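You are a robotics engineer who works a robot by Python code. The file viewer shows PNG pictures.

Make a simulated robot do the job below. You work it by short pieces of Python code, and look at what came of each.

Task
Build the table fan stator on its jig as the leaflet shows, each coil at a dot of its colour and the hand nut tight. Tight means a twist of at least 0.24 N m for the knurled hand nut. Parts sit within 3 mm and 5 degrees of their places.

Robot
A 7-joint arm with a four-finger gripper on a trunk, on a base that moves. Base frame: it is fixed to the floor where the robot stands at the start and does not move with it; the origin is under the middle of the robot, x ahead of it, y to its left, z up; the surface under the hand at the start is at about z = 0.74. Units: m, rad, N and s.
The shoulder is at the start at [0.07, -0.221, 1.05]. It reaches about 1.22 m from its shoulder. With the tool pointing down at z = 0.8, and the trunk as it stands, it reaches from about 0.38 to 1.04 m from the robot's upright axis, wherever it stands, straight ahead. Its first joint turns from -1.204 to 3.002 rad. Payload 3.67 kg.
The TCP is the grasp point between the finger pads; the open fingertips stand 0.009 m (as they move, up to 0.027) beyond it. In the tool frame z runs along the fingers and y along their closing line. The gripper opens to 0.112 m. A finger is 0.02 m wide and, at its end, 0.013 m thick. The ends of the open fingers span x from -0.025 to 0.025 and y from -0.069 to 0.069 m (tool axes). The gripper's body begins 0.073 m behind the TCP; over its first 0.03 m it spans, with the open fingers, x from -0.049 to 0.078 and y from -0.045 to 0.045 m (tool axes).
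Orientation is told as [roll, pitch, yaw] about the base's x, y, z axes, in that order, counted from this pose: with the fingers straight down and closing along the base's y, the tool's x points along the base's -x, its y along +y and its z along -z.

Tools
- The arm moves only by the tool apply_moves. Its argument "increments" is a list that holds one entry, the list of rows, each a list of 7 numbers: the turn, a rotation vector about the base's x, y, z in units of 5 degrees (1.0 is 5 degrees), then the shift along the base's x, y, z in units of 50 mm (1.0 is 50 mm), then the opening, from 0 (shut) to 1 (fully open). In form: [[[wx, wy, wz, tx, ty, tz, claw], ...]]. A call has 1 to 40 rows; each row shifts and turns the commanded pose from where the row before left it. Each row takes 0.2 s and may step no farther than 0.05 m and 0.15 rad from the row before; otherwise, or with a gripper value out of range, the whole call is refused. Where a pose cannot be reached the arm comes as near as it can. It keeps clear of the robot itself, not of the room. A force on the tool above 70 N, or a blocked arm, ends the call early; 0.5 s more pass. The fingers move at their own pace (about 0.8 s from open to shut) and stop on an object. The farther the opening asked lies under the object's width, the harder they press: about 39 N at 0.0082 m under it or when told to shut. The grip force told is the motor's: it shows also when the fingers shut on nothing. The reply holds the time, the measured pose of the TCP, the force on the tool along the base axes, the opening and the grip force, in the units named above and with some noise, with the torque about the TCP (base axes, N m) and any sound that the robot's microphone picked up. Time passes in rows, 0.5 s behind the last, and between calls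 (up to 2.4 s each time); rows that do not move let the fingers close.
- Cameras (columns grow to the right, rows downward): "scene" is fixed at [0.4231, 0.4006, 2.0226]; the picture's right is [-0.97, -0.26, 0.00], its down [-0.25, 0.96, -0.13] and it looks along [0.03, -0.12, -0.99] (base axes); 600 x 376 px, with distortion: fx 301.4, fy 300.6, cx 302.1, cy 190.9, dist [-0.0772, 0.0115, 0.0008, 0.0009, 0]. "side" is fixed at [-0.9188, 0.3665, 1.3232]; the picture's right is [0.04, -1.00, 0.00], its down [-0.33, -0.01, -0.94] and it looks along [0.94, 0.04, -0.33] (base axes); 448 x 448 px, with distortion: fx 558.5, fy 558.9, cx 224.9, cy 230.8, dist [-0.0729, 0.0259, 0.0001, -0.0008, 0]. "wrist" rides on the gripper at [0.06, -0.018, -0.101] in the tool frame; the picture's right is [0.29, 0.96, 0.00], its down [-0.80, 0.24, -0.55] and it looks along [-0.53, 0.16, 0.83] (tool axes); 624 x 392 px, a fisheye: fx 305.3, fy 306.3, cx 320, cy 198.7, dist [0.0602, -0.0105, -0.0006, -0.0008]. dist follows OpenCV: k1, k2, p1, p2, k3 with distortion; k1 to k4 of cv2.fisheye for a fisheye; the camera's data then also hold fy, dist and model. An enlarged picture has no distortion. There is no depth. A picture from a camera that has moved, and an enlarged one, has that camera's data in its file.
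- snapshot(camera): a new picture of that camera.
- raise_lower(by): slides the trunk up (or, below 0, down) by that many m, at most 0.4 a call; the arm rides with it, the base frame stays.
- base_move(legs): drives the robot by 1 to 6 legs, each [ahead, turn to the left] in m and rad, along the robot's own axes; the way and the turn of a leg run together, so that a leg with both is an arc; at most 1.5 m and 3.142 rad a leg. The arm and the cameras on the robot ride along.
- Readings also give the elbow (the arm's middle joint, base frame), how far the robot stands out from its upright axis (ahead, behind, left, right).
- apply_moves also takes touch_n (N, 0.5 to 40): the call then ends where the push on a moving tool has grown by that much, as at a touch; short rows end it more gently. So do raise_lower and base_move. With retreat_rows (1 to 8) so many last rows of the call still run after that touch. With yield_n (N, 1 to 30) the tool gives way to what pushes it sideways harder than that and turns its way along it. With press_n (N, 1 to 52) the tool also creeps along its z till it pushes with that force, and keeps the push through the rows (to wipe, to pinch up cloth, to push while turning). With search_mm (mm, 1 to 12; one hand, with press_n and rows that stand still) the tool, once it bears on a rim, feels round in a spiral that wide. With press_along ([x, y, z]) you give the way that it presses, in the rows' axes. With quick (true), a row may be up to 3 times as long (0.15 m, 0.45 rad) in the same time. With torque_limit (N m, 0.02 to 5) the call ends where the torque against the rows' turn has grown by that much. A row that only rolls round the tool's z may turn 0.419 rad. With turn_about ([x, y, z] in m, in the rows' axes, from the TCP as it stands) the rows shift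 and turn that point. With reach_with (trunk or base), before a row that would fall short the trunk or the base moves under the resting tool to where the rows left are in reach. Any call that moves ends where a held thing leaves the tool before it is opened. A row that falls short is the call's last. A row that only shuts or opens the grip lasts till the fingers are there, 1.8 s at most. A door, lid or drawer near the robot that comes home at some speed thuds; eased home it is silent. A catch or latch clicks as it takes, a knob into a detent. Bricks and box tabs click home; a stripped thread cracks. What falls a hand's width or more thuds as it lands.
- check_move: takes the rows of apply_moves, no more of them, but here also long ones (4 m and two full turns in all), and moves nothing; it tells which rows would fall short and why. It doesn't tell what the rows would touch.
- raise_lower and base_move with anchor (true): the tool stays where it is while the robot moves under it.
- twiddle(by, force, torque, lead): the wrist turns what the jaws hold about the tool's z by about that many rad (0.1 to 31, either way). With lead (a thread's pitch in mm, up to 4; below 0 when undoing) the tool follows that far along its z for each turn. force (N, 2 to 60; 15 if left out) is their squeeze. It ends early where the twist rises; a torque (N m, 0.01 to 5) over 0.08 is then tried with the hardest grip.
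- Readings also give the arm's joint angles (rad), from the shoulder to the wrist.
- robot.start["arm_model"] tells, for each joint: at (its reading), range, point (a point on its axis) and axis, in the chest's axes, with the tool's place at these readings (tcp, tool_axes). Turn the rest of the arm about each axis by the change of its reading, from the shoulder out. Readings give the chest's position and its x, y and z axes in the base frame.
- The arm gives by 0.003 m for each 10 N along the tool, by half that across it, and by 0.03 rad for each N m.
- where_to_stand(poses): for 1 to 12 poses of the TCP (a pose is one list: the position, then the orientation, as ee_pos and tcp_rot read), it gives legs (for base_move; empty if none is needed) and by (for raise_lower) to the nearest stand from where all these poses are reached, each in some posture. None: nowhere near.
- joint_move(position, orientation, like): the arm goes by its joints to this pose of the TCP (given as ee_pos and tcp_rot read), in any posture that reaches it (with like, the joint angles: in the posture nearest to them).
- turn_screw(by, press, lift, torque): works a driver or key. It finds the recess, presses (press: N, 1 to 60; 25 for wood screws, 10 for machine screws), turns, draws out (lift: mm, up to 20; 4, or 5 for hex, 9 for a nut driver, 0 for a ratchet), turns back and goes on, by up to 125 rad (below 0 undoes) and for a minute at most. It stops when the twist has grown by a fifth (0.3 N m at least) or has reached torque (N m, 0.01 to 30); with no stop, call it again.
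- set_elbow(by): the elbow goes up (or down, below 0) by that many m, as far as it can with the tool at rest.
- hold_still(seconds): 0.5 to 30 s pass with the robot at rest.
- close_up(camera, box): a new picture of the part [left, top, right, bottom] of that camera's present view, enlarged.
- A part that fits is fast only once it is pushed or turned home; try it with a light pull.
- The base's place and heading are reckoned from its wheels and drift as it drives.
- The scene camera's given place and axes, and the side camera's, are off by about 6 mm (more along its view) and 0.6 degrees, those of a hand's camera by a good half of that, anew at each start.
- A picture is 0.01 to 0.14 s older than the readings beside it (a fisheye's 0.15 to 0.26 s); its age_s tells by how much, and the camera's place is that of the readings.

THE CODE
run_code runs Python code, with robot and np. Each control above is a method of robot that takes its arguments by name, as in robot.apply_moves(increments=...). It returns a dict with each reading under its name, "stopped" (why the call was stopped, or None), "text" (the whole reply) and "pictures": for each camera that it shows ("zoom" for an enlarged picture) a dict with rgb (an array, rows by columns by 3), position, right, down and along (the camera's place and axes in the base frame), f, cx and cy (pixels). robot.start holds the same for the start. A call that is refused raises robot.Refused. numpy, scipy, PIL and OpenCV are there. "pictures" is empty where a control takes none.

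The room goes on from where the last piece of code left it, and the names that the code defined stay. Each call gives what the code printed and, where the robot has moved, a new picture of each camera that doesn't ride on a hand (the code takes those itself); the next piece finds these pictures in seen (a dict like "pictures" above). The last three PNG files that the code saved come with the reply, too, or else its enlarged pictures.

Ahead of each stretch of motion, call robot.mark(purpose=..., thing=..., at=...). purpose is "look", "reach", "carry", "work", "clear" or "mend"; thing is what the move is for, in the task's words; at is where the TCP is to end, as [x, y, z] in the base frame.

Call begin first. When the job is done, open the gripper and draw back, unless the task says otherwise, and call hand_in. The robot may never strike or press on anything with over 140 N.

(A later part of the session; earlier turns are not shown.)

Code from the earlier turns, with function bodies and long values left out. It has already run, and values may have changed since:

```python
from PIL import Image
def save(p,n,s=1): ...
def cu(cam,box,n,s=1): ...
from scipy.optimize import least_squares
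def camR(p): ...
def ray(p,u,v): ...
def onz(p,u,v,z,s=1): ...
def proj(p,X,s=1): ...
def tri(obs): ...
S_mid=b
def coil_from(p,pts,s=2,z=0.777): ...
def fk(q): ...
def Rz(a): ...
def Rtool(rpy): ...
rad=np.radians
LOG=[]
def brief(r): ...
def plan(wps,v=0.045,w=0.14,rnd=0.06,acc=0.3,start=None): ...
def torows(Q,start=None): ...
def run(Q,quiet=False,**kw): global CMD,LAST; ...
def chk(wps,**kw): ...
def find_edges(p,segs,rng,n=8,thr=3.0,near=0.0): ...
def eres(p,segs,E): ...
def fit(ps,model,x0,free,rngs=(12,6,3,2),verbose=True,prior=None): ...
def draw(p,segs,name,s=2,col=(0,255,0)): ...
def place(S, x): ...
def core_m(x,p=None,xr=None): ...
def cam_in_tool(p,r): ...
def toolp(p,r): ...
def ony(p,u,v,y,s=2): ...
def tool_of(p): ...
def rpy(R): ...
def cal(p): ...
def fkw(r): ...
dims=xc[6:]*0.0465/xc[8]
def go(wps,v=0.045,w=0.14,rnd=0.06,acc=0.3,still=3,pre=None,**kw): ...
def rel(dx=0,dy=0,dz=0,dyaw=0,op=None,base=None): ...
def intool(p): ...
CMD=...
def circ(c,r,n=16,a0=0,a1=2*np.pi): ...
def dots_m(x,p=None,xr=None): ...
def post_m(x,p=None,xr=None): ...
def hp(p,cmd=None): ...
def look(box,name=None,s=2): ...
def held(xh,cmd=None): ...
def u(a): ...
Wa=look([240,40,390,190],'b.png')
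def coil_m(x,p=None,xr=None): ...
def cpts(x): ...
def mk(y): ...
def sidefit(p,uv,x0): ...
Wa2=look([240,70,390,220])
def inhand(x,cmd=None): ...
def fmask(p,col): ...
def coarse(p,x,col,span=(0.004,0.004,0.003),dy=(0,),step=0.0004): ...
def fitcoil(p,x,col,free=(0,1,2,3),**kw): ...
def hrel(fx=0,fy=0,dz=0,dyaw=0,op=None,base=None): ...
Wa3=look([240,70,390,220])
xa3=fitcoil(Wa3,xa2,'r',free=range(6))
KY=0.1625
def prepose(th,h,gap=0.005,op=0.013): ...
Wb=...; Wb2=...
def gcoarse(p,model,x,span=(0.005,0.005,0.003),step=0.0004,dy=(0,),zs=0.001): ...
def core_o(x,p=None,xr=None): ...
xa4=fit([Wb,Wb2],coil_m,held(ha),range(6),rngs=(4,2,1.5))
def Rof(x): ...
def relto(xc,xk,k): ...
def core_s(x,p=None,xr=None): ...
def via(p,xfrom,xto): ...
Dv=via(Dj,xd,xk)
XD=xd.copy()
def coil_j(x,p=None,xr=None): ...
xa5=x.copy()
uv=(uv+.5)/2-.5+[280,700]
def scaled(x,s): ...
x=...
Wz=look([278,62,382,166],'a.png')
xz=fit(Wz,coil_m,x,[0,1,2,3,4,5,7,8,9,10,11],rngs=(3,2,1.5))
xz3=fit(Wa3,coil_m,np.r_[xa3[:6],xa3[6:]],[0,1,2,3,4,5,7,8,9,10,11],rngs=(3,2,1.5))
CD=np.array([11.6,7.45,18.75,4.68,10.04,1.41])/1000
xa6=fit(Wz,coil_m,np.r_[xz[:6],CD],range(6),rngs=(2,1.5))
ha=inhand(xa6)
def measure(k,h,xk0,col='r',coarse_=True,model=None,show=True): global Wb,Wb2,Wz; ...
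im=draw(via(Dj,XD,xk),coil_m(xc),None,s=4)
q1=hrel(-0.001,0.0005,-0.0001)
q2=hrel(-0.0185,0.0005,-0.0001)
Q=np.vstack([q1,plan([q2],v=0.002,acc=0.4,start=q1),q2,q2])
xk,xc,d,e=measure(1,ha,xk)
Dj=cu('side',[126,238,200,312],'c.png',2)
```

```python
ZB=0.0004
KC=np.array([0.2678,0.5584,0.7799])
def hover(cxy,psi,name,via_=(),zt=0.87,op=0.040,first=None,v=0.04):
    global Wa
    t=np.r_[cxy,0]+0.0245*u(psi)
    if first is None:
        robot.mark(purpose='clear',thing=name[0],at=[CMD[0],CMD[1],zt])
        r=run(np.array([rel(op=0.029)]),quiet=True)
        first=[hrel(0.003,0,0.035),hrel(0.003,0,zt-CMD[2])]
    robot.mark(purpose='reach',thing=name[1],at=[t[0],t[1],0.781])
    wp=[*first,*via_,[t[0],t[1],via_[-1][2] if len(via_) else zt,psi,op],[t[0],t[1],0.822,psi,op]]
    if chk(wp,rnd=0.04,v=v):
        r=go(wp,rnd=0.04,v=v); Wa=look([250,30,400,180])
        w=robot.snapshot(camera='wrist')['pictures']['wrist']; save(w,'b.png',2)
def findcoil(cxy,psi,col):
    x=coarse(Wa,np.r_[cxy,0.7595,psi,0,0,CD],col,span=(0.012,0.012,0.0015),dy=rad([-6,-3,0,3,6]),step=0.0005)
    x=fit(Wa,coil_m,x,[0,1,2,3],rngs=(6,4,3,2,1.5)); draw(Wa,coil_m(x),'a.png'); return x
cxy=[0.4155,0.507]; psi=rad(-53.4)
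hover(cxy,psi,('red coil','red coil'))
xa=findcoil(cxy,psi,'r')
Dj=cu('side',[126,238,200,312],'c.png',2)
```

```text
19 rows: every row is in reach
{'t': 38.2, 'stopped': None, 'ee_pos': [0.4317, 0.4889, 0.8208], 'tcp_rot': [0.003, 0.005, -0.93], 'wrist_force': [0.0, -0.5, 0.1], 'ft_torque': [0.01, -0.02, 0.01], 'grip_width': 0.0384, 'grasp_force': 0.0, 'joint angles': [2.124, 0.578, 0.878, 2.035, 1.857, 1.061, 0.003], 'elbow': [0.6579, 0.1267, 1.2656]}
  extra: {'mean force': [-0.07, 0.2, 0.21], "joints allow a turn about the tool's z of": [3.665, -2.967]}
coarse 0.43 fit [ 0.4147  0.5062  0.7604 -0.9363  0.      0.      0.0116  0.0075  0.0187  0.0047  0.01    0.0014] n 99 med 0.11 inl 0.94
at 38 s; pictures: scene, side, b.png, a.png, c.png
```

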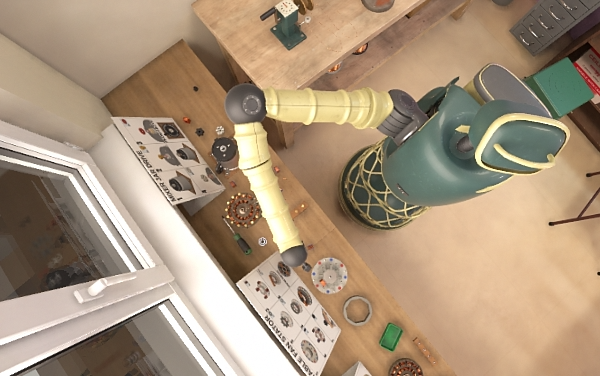

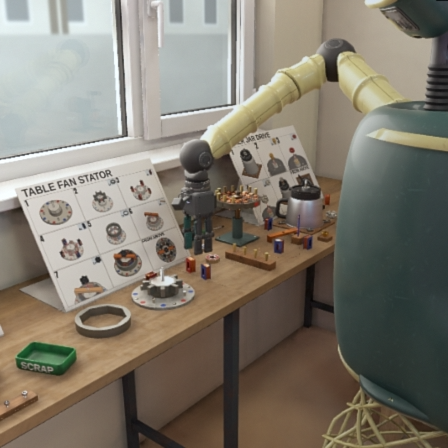

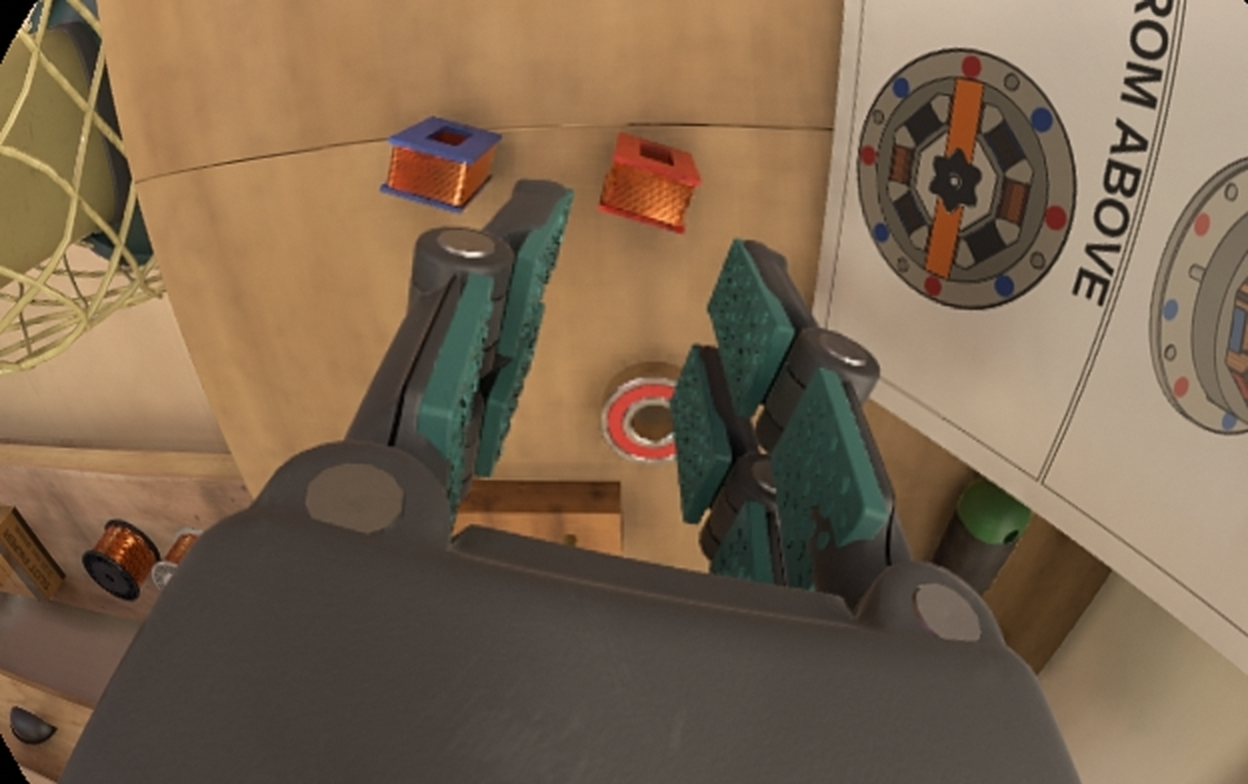

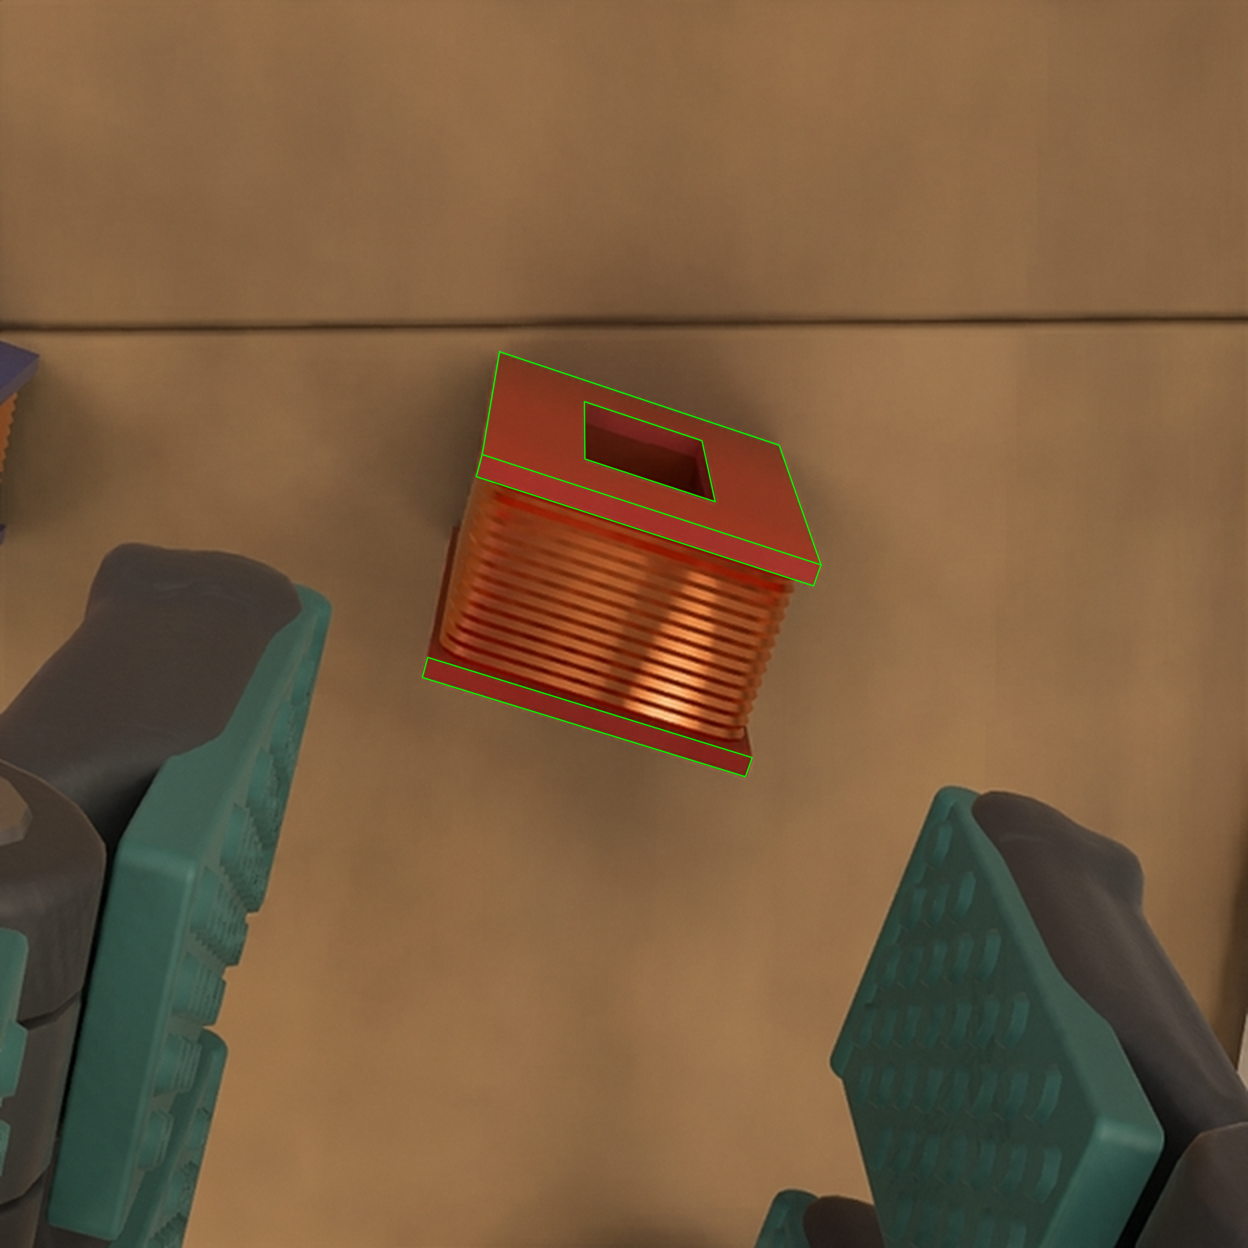

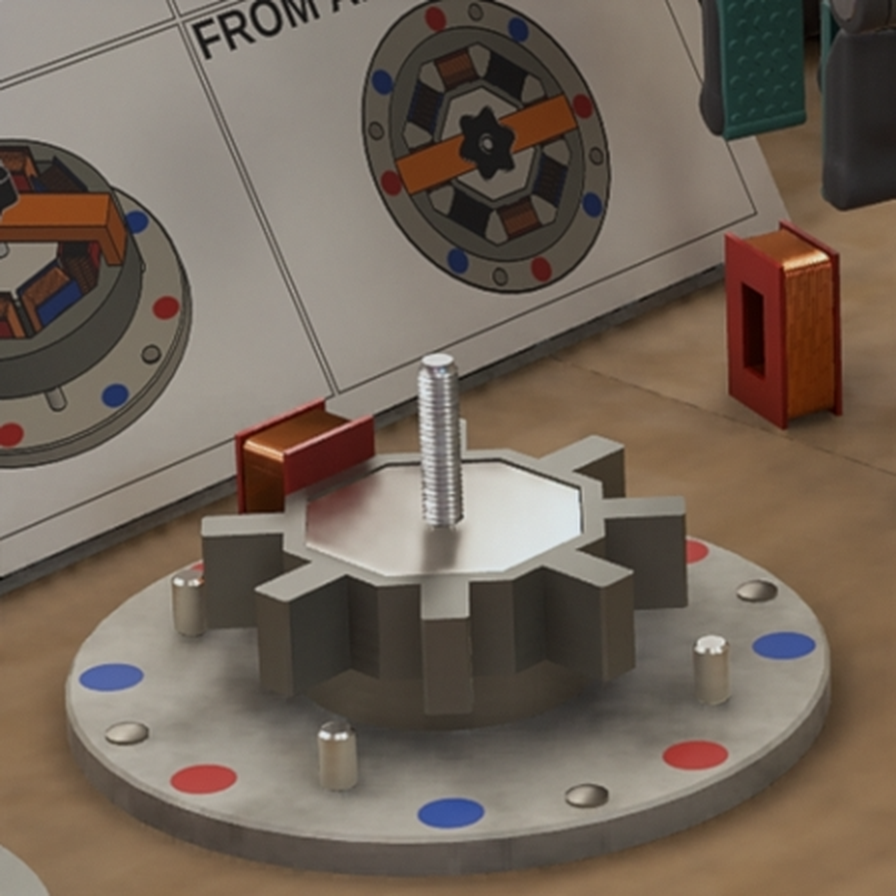

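```python
def pick(xa,col,off=0.0262,dz=0.0210,op=0.034):
    global Wa2,Wa3
    psi=xa[3]; t=xa[:3]+off*u(psi); t[2]=xa[2]+dz
    r=go([[t[0],t[1],t[2]+0.027,psi,min(CMD[4],op+0.004)],[*t,psi,op]],v=0.02,still=2)
    if r['stopped']: return
    Wa2=look([260,60,400,200]); x=fitcoil(Wa2,xa,col); h=inhand(x); print(h[:6])
    if abs(h[1])>0.004 or abs(h[0]+off)>0.004: draw(Wa2,coil_m(x),'a.png'); print('off'); return
    q=hrel(h[0]+off,h[1],0,0,0.028); g=rel(base=q,op=0.013)
    r=run(np.array([q,g,g]))
    Wa3=look([278,58,382,162]); x=fitcoil(Wa3,x,col,free=range(6)); h=inhand(x); print('held',h[:6]); draw(Wa3,coil_m(x),'a.png'); return h
Wd=look([170,40,280,130]); xBd=coarse(Wd,np.r_[0.374,0.464,0.7604,rad(-57),0,0,CD],'b',span=(.008,.008,0),dy=rad([-3,0,3])); xBd=fit(Wd,coil_m,xBd,[0,1,2,3],rngs=(6,4,2))
ha=pick(xa,'r')
```

```text
coarse 0.85 fit [ 0.3743  0.4637  0.7602 -0.9707  0.      0.      0.0116  0.0075  0.0187  0.0047  0.01    0.0014] n 104 med 0.14 inl 1.00
{'t': 39.7, 'stopped': None, 'ee_pos': [0.431, 0.4858, 0.781], 'tcp_rot': [0.001, 0.003, -0.939], 'wrist_force': [0.2, -0.7, 0.6], 'ft_torque': [0.0, 0.01, 0.0], 'grip_width': 0.0353, 'grasp_force': 0.0, 'joint angles': [2.08, 0.564, 0.845, 2.04, 1.798, 1.009, 0.044], 'elbow': [0.6612, 0.1396, 1.2505]}
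  extra: {'mean force': [-0.13, -0.11, -0.23], "joints allow a turn about the tool's z of": [3.665, -2.967]}
coarse 0.46 fit [ 0.415   0.5076  0.76   -0.9325  0.      0.      0.0116  0.0075  0.0187  0.0047  0.01    0.0014] n 105 med 0.10 inl 0.96
[-0.0271  0.0011 -0.0213  0.0038  0.      0.    ]
{'t': 40.6, 'stopped': None, 'ee_pos': [0.4312, 0.4874, 0.7802], 'tcp_rot': [0.001, 0.003, -0.939], 'wrist_force': [0.1, 0.2, 0.7], 'ft_torque': [0.0, 0.01, -0.01], 'grip_width': 0.0237, 'grasp_force': 34.8, 'joint angles': [2.079, 0.562, 0.846, 2.037, 1.799, 1.009, 0.042], 'elbow': [0.661, 0.1397, 1.2466]}
  extra: {'mean force': [0.03, -0.09, 0.48], "joints allow a turn about the tool's z of": [3.665, -2.967]}
coarse 0.46 fit [ 0.4148  0.5075  0.7602 -0.9344  0.0002 -0.0038  0.0116  0.0075  0.0187  0.0047  0.01    0.0014] n 108 med 0.10 inl 0.99
held [-0.0263 -0.0002 -0.0211  0.0019  0.0032 -0.0021]
at 41 s; pictures: scene, side, a.png
```

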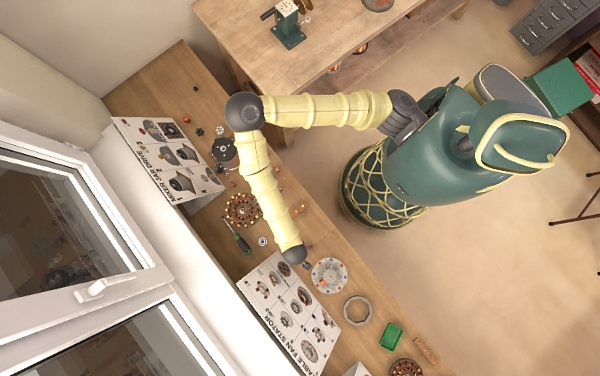

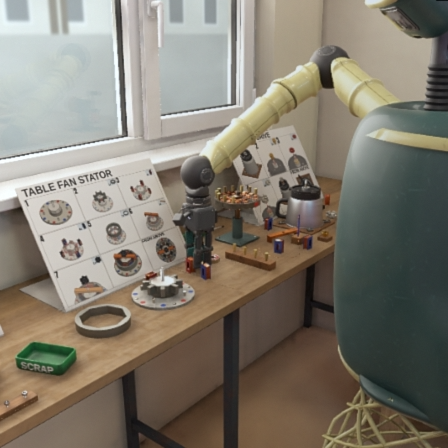

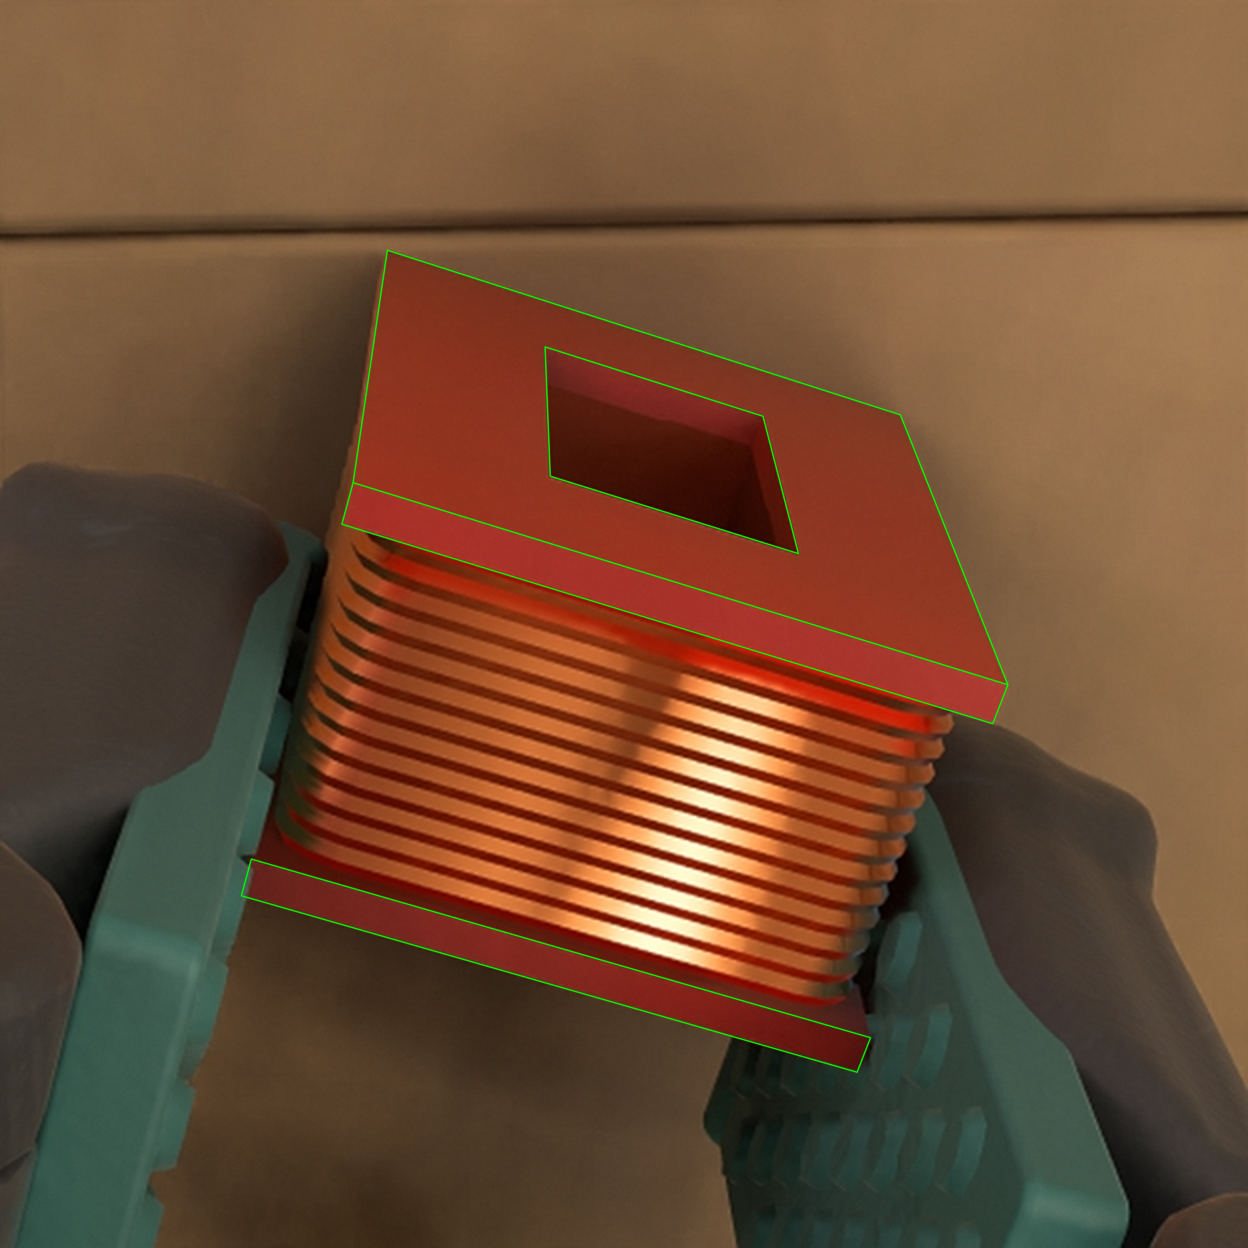

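```python
FILLED={1}
def core_v(x,p=None,xr=None):
    S=core_m(x); i=np.arange(len(S)); return S[(i%6!=0)&~np.isin(i//6,[k%8 for k in FILLED])]
def carry(k,h,name,via_=(),zt=0.87,z0=None,v=0.035,gap=0.005):
    th=KY+k*np.pi/4; q=prepose(th,h,gap); q[2]+=ZB
    robot.mark(purpose='carry',thing=name,at=list(q[:3]-(0.016+gap)*u(th)))
    wp=[rel(dz=(z0 or zt)-CMD[2]),*via_,rel(dz=zt-q[2],base=q),q]
    if chk(wp,rnd=0.03,v=v): return go(wp,rnd=0.03,v=v)
r=carry(-1,ha,'red coil',zt=0.84,v=0.025)
xk,xc,d,e=measure(-1,ha,np.r_[KC,KY,0,0,dims],model=core_v)
Dj=cu('side',[126,238,200,312],'c.png',2)
```

```text
11 rows: every row is in reach
{'t': 43.5, 'stopped': None, 'ee_pos': [0.3392, 0.511, 0.7909], 'tcp_rot': [0.002, 0.003, -0.626], 'wrist_force': [0.2, -0.1, -0.4], 'ft_torque': [-0.03, -0.01, -0.04], 'grip_width': 0.0237, 'grasp_force': 35.1, 'joint angles': [2.054, 0.422, 0.937, 2.046, 1.815, 1.016, -0.113], 'elbow': [0.6221, 0.2047, 1.2556]}
  extra: {'mean force': [-0.01, 0.34, -0.32], "joints allow a turn about the tool's z of": [3.84, -2.793]}
gcoarse 0.86 fit [ 0.2662  0.5556  0.7805  0.1577 -0.0002 -0.0012  0.0265  0.0307  0.0465  0.0045] n 234 med 0.08 inl 1.00
fit [ 0.3157  0.524   0.7703 -0.6232  0.002  -0.0022  0.0116  0.0075  0.0187  0.0047  0.01    0.0014] n 103 med 0.07 inl 0.99
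in hand [-0.0263 -0.0002 -0.0213  0.0015  0.0029 -0.0006]
front face r,t,z (mm) [51.1987  3.4918 -0.3789] rot (deg) [0.135  0.0311 0.2535]
at 44 s; pictures: scene, side, a.png, c.png
```

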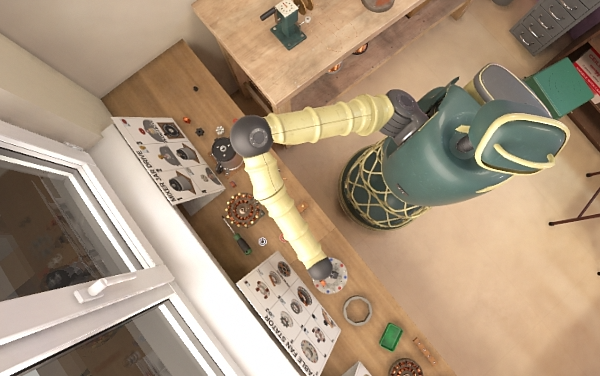

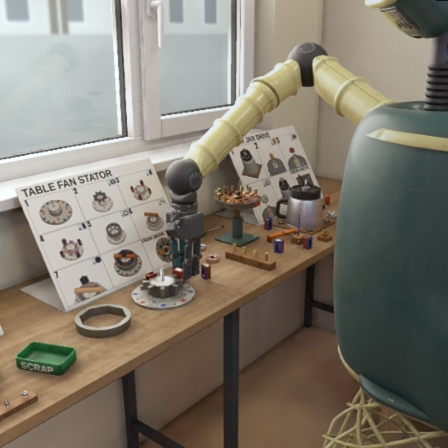

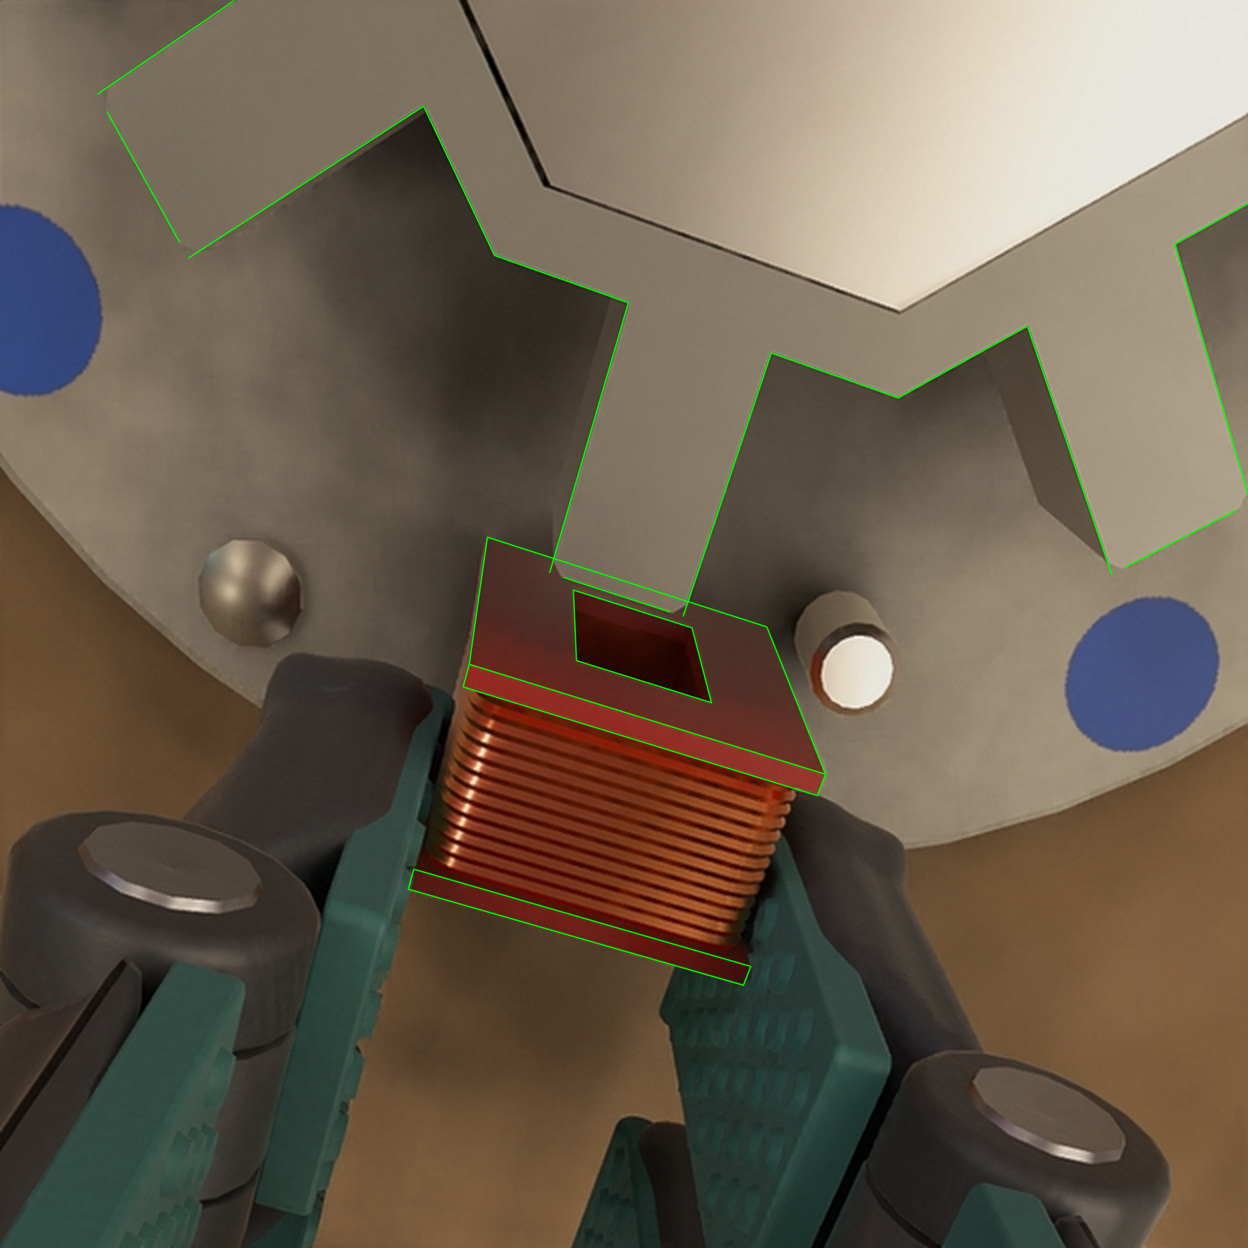

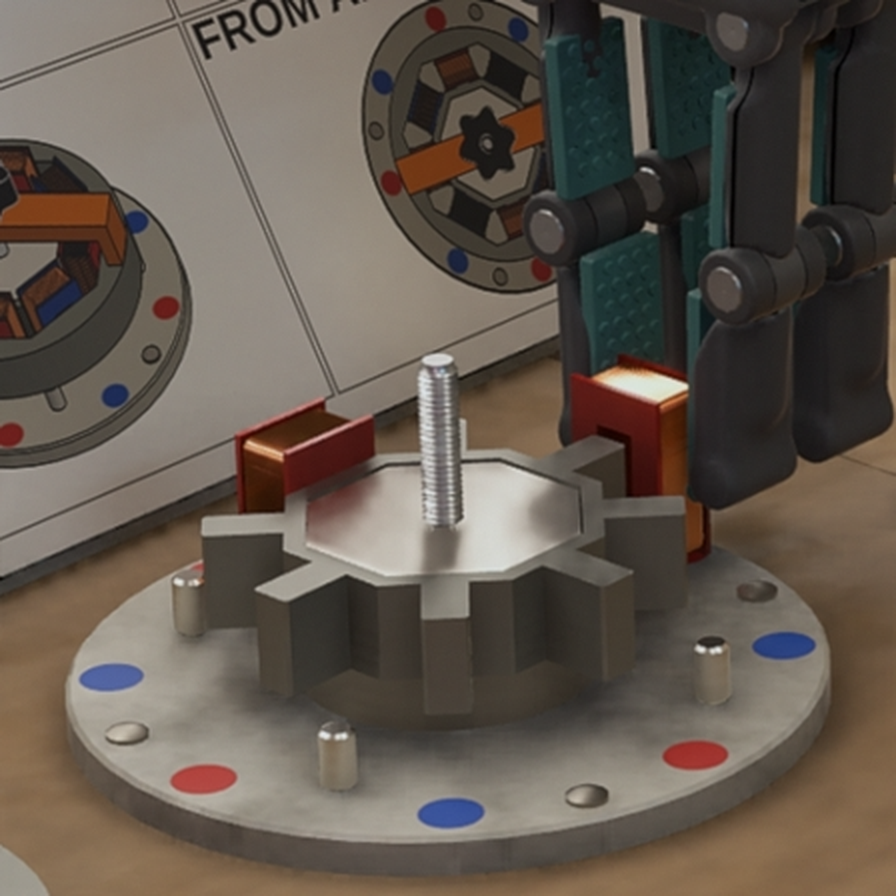

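```python
for c,rr in LOG[5:]: print((np.array(rr['ee_pos'])-c[:3])*1000,(fkw(rr)[0]-c[:3])*1000)
def align(d,e,r_to=0.0480):
    return go([hrel(-(d[0]-r_to),-d[1],ZB-d[2])],v=0.003,acc=0.6,still=2)
def sidechk(xk,xc,name='c.png'):
    Dj=robot.close_up(camera='side',box=[126,238,200,312])['pictures']['zoom']
    xd=fit(Dj,core_v,XD,[1,2,3],rngs=(2,1.5),verbose=False)
    p=via(Dj,xd,xk); im=draw(p,coil_m(xc),None,s=4); c=proj(p,xc[:3],4)[0].astype(int).clip(300,1490)
    Image.fromarray(im[c[1]-300:c[1]+250,c[0]-300:c[0]+300]).resize((1080,990)).save(name)
r=align(d,e)
xk,xc,d,e=measure(-1,ha,xk,model=core_v,coarse_=False); sidechk(xk,xc)
```

```text
[0. 0. 0.] [ 1.7677 -0.2576  1.5317]
[ 0.3  0.3 -0.1] [ 1.4055 -0.6996  0.5469]
[ 2.0379 -2.9677 -0.3   ] [ 1.5467 -2.8094  0.1366]
[ 1.2523 -0.5103 -1.1722] [ 0.9835 -0.7476 -0.0414]
[ 1.7195  1.0404 -0.9722] [ 1.0947 -0.3281  0.5904]
[-0.1965 -0.5613  0.7872] [ 1.2209 -0.8141  0.4529]
[ 0.8211 -1.2605  0.3731] [ 0.6837 -1.2299  0.9528]
[ 0.4714 -0.1659  0.5731] [ 1.5861 -0.4236  0.7707]
[ 0.6714 -0.1659  0.3731] [ 1.2284 -0.8319 -0.3754]
[ 1.5925  1.569  -1.2   ] [ 2.7708  1.0217 -0.5752]
[ 0.8155  0.662  -0.3604] [ 1.5328 -0.3735  0.1014]
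[ 0.6649  0.9138 -1.1604] [ 1.0578 -0.2606  0.1435]
[ 2.1014  2.1966 -0.6679] [ 1.1297  0.7122 -0.3635]
{'t': 44.6, 'stopped': None, 'ee_pos': [0.3333, 0.5075, 0.7915], 'tcp_rot': [0.002, 0.003, -0.626], 'wrist_force': [0.1, 0.0, -0.4], 'ft_torque': [0.0, -0.03, 0.02], 'grip_width': 0.0237, 'grasp_force': 34.9, 'joint angles': [2.056, 0.419, 0.939, 2.053, 1.813, 1.014, -0.101], 'elbow': [0.6179, 0.2062, 1.258]}
  extra: {'mean force': [0.13, 0.34, -0.49], "joints allow a turn about the tool's z of": [3.84, -2.967]}
gcoarse 0.86 fit [ 0.2664  0.5571  0.7809  0.1578 -0.0008 -0.0022  0.0265  0.0307  0.0465  0.0045] n 232 med 0.09 inl 1.00
fit [ 0.3111  0.5231  0.7711 -0.6233  0.0016 -0.0031  0.0116  0.0075  0.0187  0.0047  0.01    0.0014] n 94 med 0.07 inl 0.98
in hand [-0.0262 -0.0002 -0.0213  0.0015  0.0031 -0.0016]
front face r,t,z (mm) [48.6687 -1.3716 -0.1551] rot (deg) [0.1437 0.0395 0.2461]
at 45 s; pictures: scene, side, a.png, c.png
```

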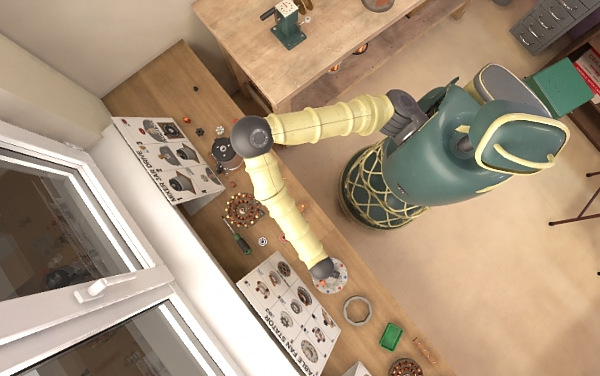

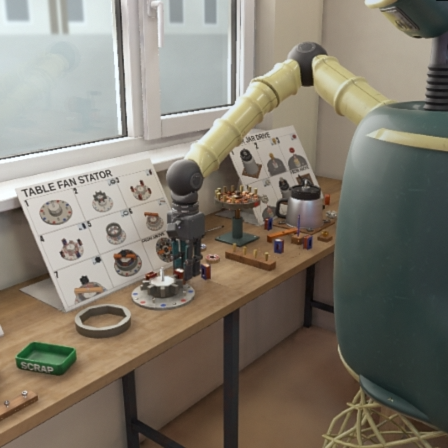

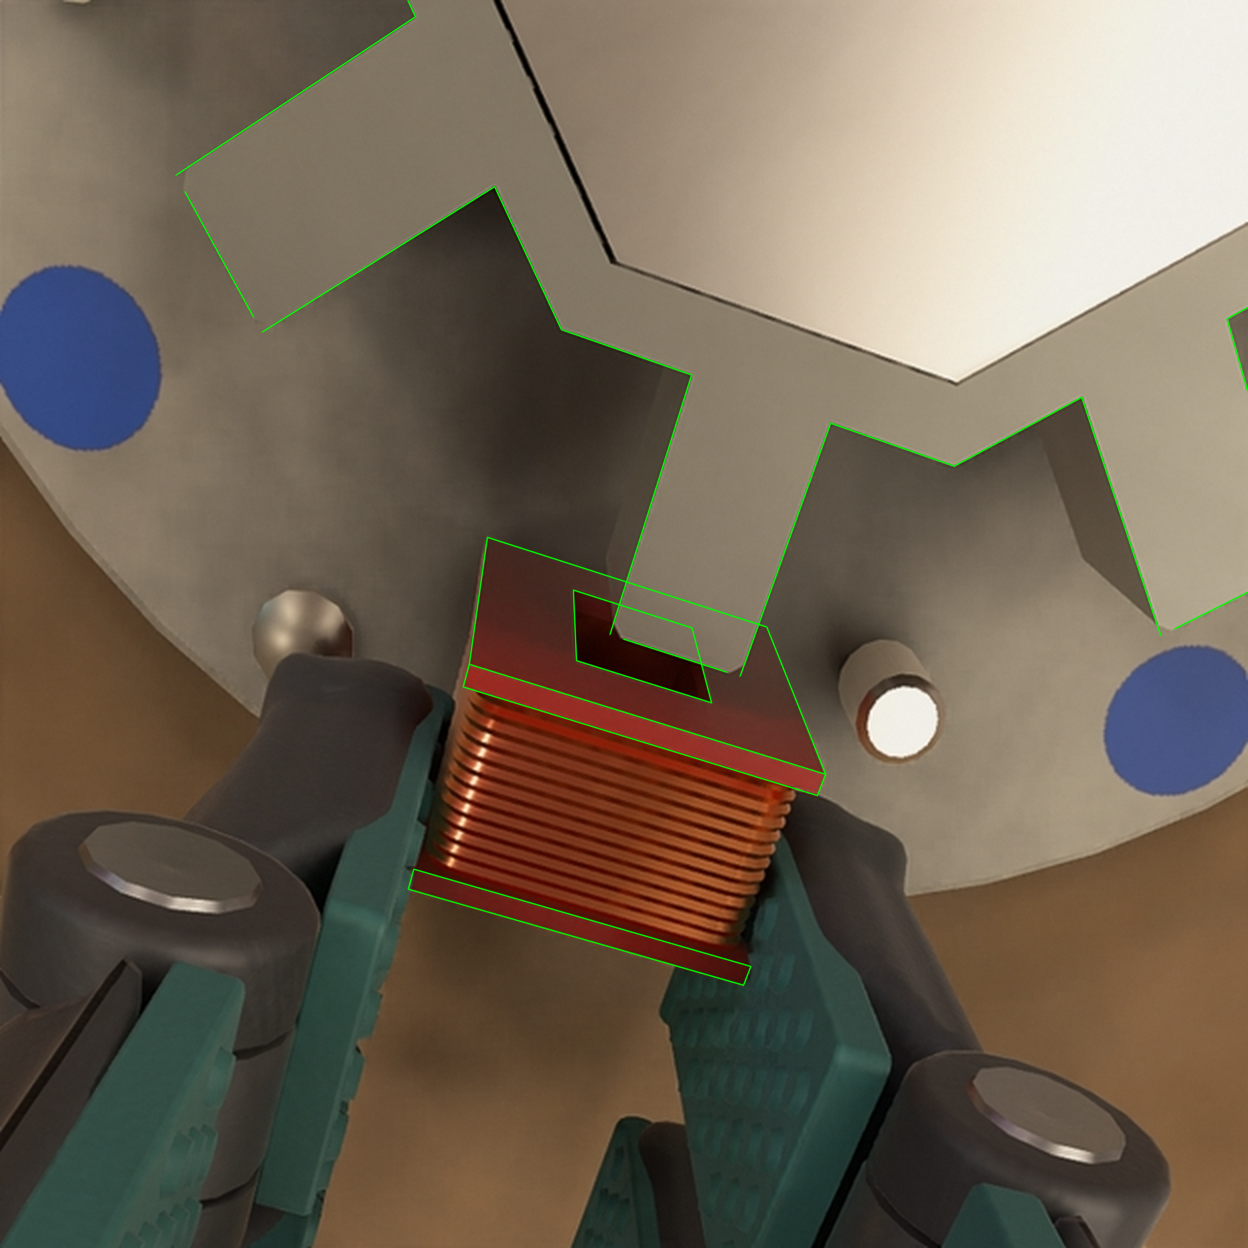

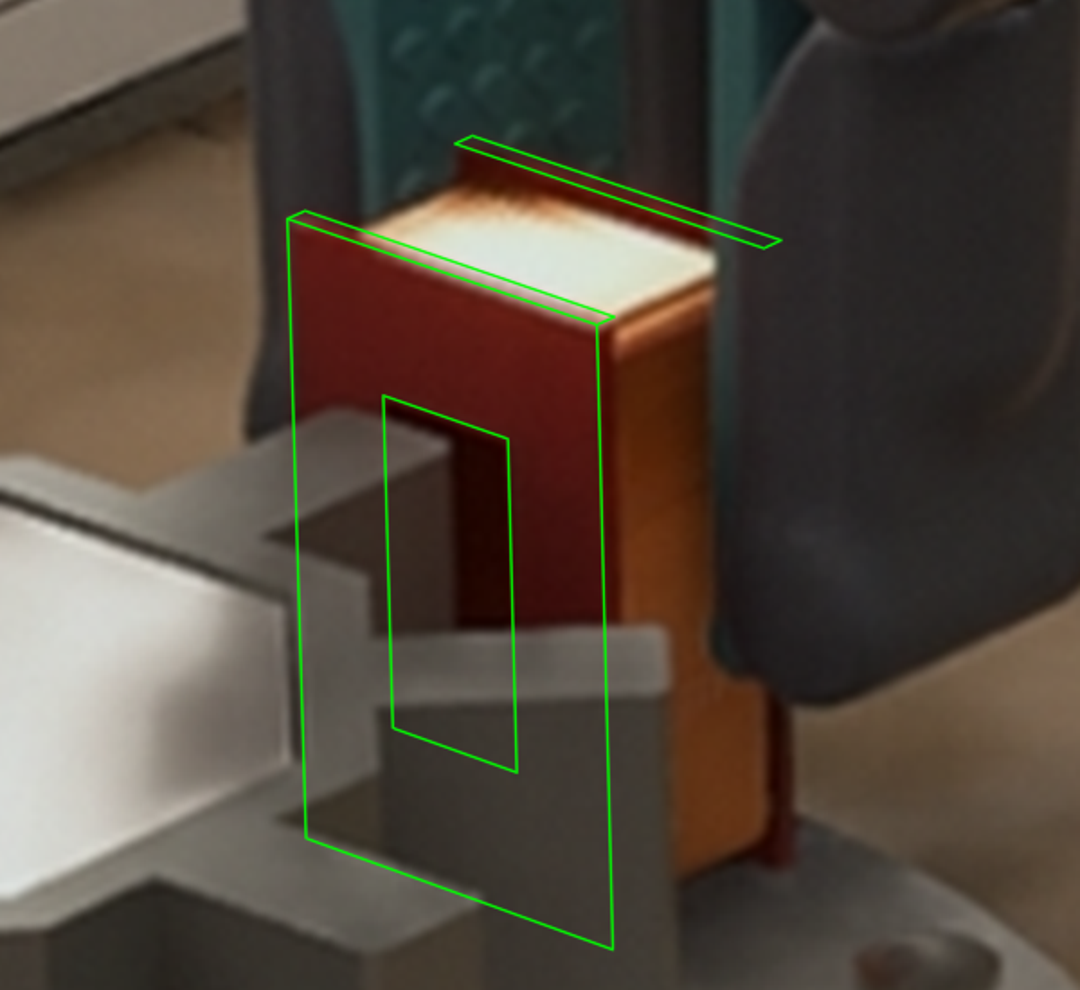

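```python
def insert(d,name,zb=ZB,extra=0.0008,touch=5):
    q1=hrel(-max(0,d[0]-0.0474),-d[1],zb-d[2]); q2=hrel(-(d[0]-0.0306+extra),-d[1],zb-d[2])
    robot.mark(purpose='work',thing=name,at=list(q2[:3]))
    Q=np.vstack([q1,plan([q2],v=0.002,acc=0.3,start=q1),q2,q2]); return run(Q,touch_n=touch)
r=insert(d,'red coil',zb=0.0003)
xk,xc,d,e=measure(-1,ha,xk,model=core_v)
```

```text
{'t': 47.8, 'stopped': None, 'ee_pos': [0.3189, 0.5193, 0.793], 'tcp_rot': [0.001, 0.0, -0.627], 'wrist_force': [3.4, -1.7, -2.4], 'ft_torque': [-0.05, -0.08, -0.07], 'grip_width': 0.0237, 'grasp_force': 34.7, 'joint angles': [2.049, 0.382, 0.953, 2.032, 1.826, 1.018, -0.086], 'elbow': [0.6091, 0.2189, 1.2601]}
  extra: {'mean force': [3.23, -1.83, -1.95], "joints allow a turn about the tool's z of": [3.84, -2.967]}
gcoarse 0.35 fit [ 0.2663  0.5584  0.7805  0.1346  0.0002 -0.0034  0.0265  0.0307  0.0465  0.0045] n 311 med 0.09 inl 0.96
fit [ 0.2965  0.5353  0.7716 -0.6219  0.006  -0.0015  0.0116  0.0075  0.0187  0.0047  0.01    0.0014] n 73 med 0.19 inl 0.82
in hand [-0.0264 -0.0001 -0.0212  0.0029  0.0057  0.0023]
front face r,t,z (mm) [30.5734 -0.3344  0.8856] rot (deg) [0.2024 0.2817 1.6556]
at 48 s; pictures: scene, side, a.png
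```

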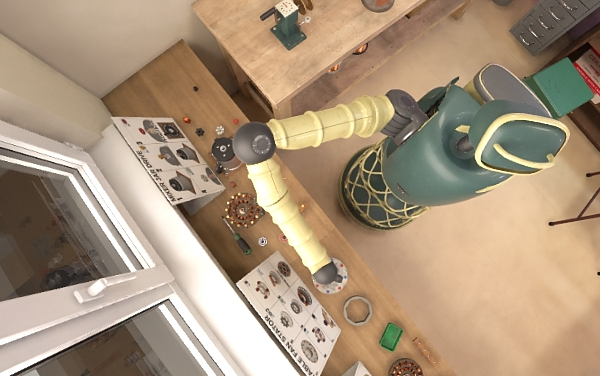

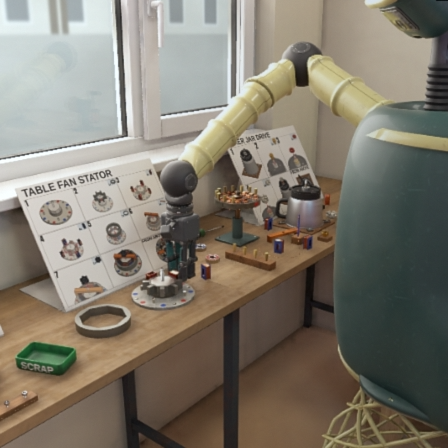

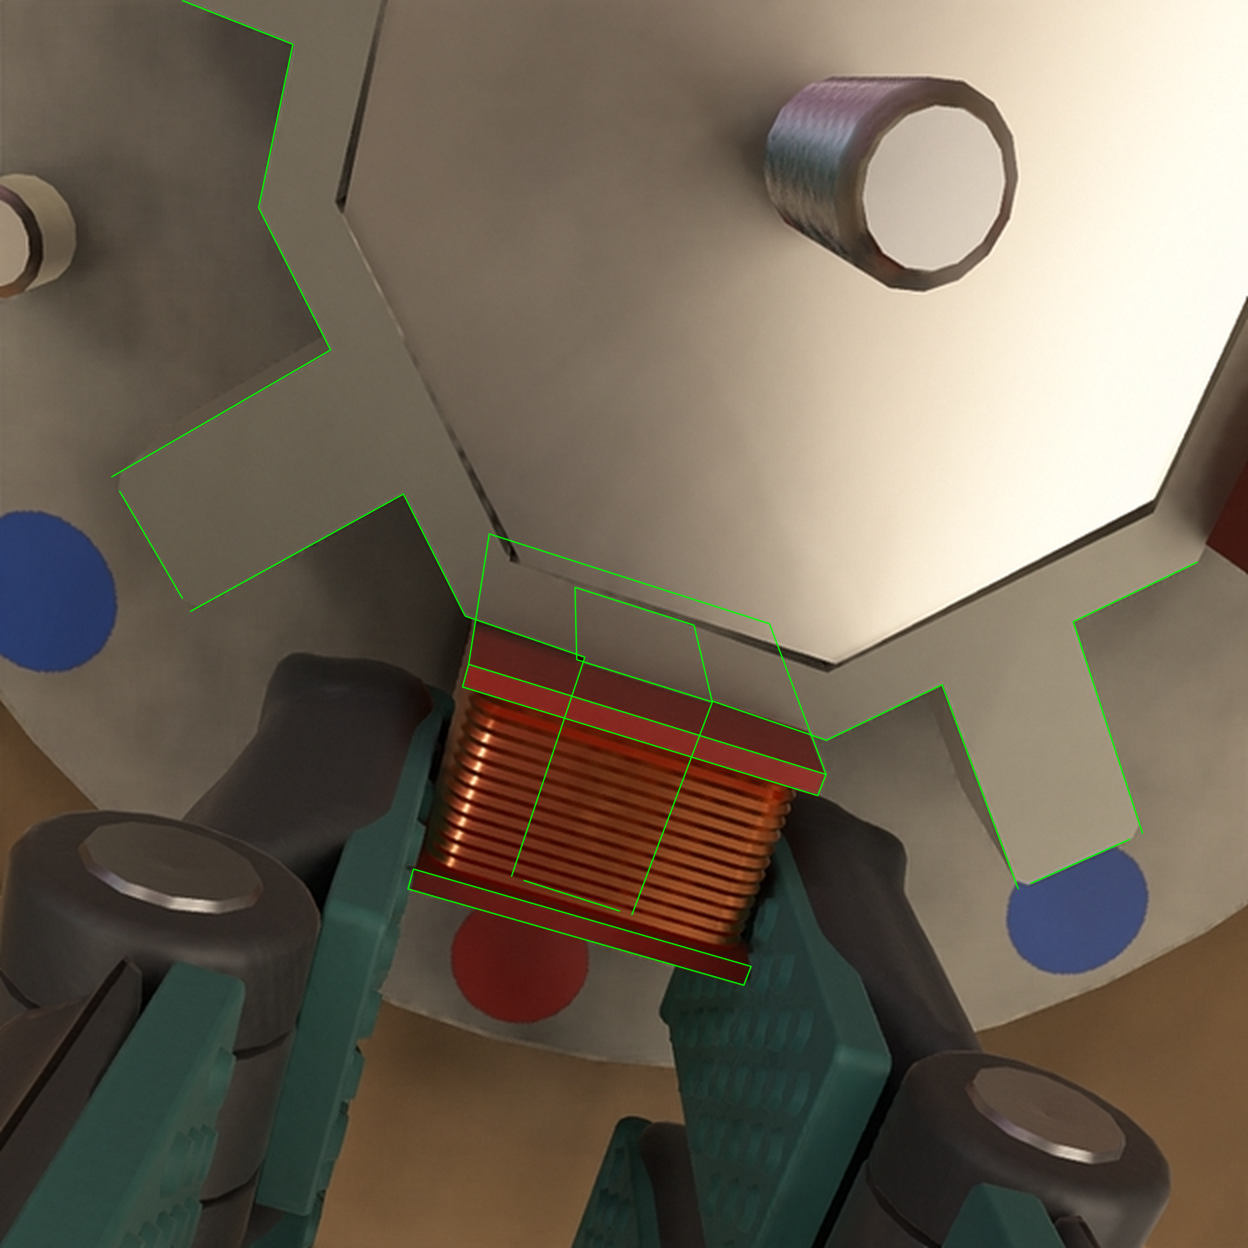

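```python
FILLED.add(-1); KY=0.148; KC=np.array([0.2668,0.5580,0.7803])
for q in [(977,410),(957,336),(880,436)]: print('camera housing',onz(S_mid,*q,1.14,2)-onz(S_mid,617,312,1.247,2))
cxy=[0.792,0.049]; psi=rad(-107.7)
hover(cxy,psi,('red coil','red coil'),zt=0.90,v=0.045)
xa=findcoil(cxy,psi,'r')
Dj=cu('side',[126,238,200,312],'c.png',2)
```

```text
camera housing [-0.0846 -0.0181 -0.107 ]
camera housing [-0.0737 -0.0371 -0.107 ]
camera housing [-0.0603 -0.0041 -0.107 ]
22 rows: every row is in reach
{'t': 52.4, 'stopped': 'stopped in row 15: the arm was blocked (forearm on something outside); the commanded pose is now the measured one', 'ee_pos': [0.6196, 0.2005, 0.9006], 'tcp_rot': [-0.005, 0.009, -1.434], 'wrist_force': [0.9, -0.1, -0.1], 'ft_torque': [0.01, 0.02, 0.02], 'grip_width': 0.0354, 'grasp_force': 0.1, 'joint angles': [2.646, 1.408, 0.599, 2.29, 1.745, 1.539, 0.086], 'elbow': [0.6938, -0.2766, 1.1273]}
  extra: {"joints allow a turn about the tool's z of": [2.967, -2.967], 'the forearm leant on something, up to 54 N': '', 'hardest press of base, trunk or arm so far': '35 N', 'stops so far': 1, 'stopped in row 15': 'the arm was blocked (forearm on something outside); the commanded pose is now the measured one'}
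coarse 0.00 numpy/_core/fromnumeric.py:3860: RuntimeWarning: Mean of empty slice.
  return _methods._mean(a, axis=axis, dtype=dtype,
numpy/_core/_methods.py:144: RuntimeWarning: invalid value encountered in scalar divide
  ret = ret.dtype.type(ret / rcount)
fit [ 0.7842  0.0641  0.758  -1.9844  0.      0.      0.0116  0.0075  0.0187  0.0047  0.01    0.0014] n 0 med nan inl nan
at 52 s; hardest press of base, trunk or arm so far: 35 N; pictures: scene, side, b.png, a.png, c.png
```

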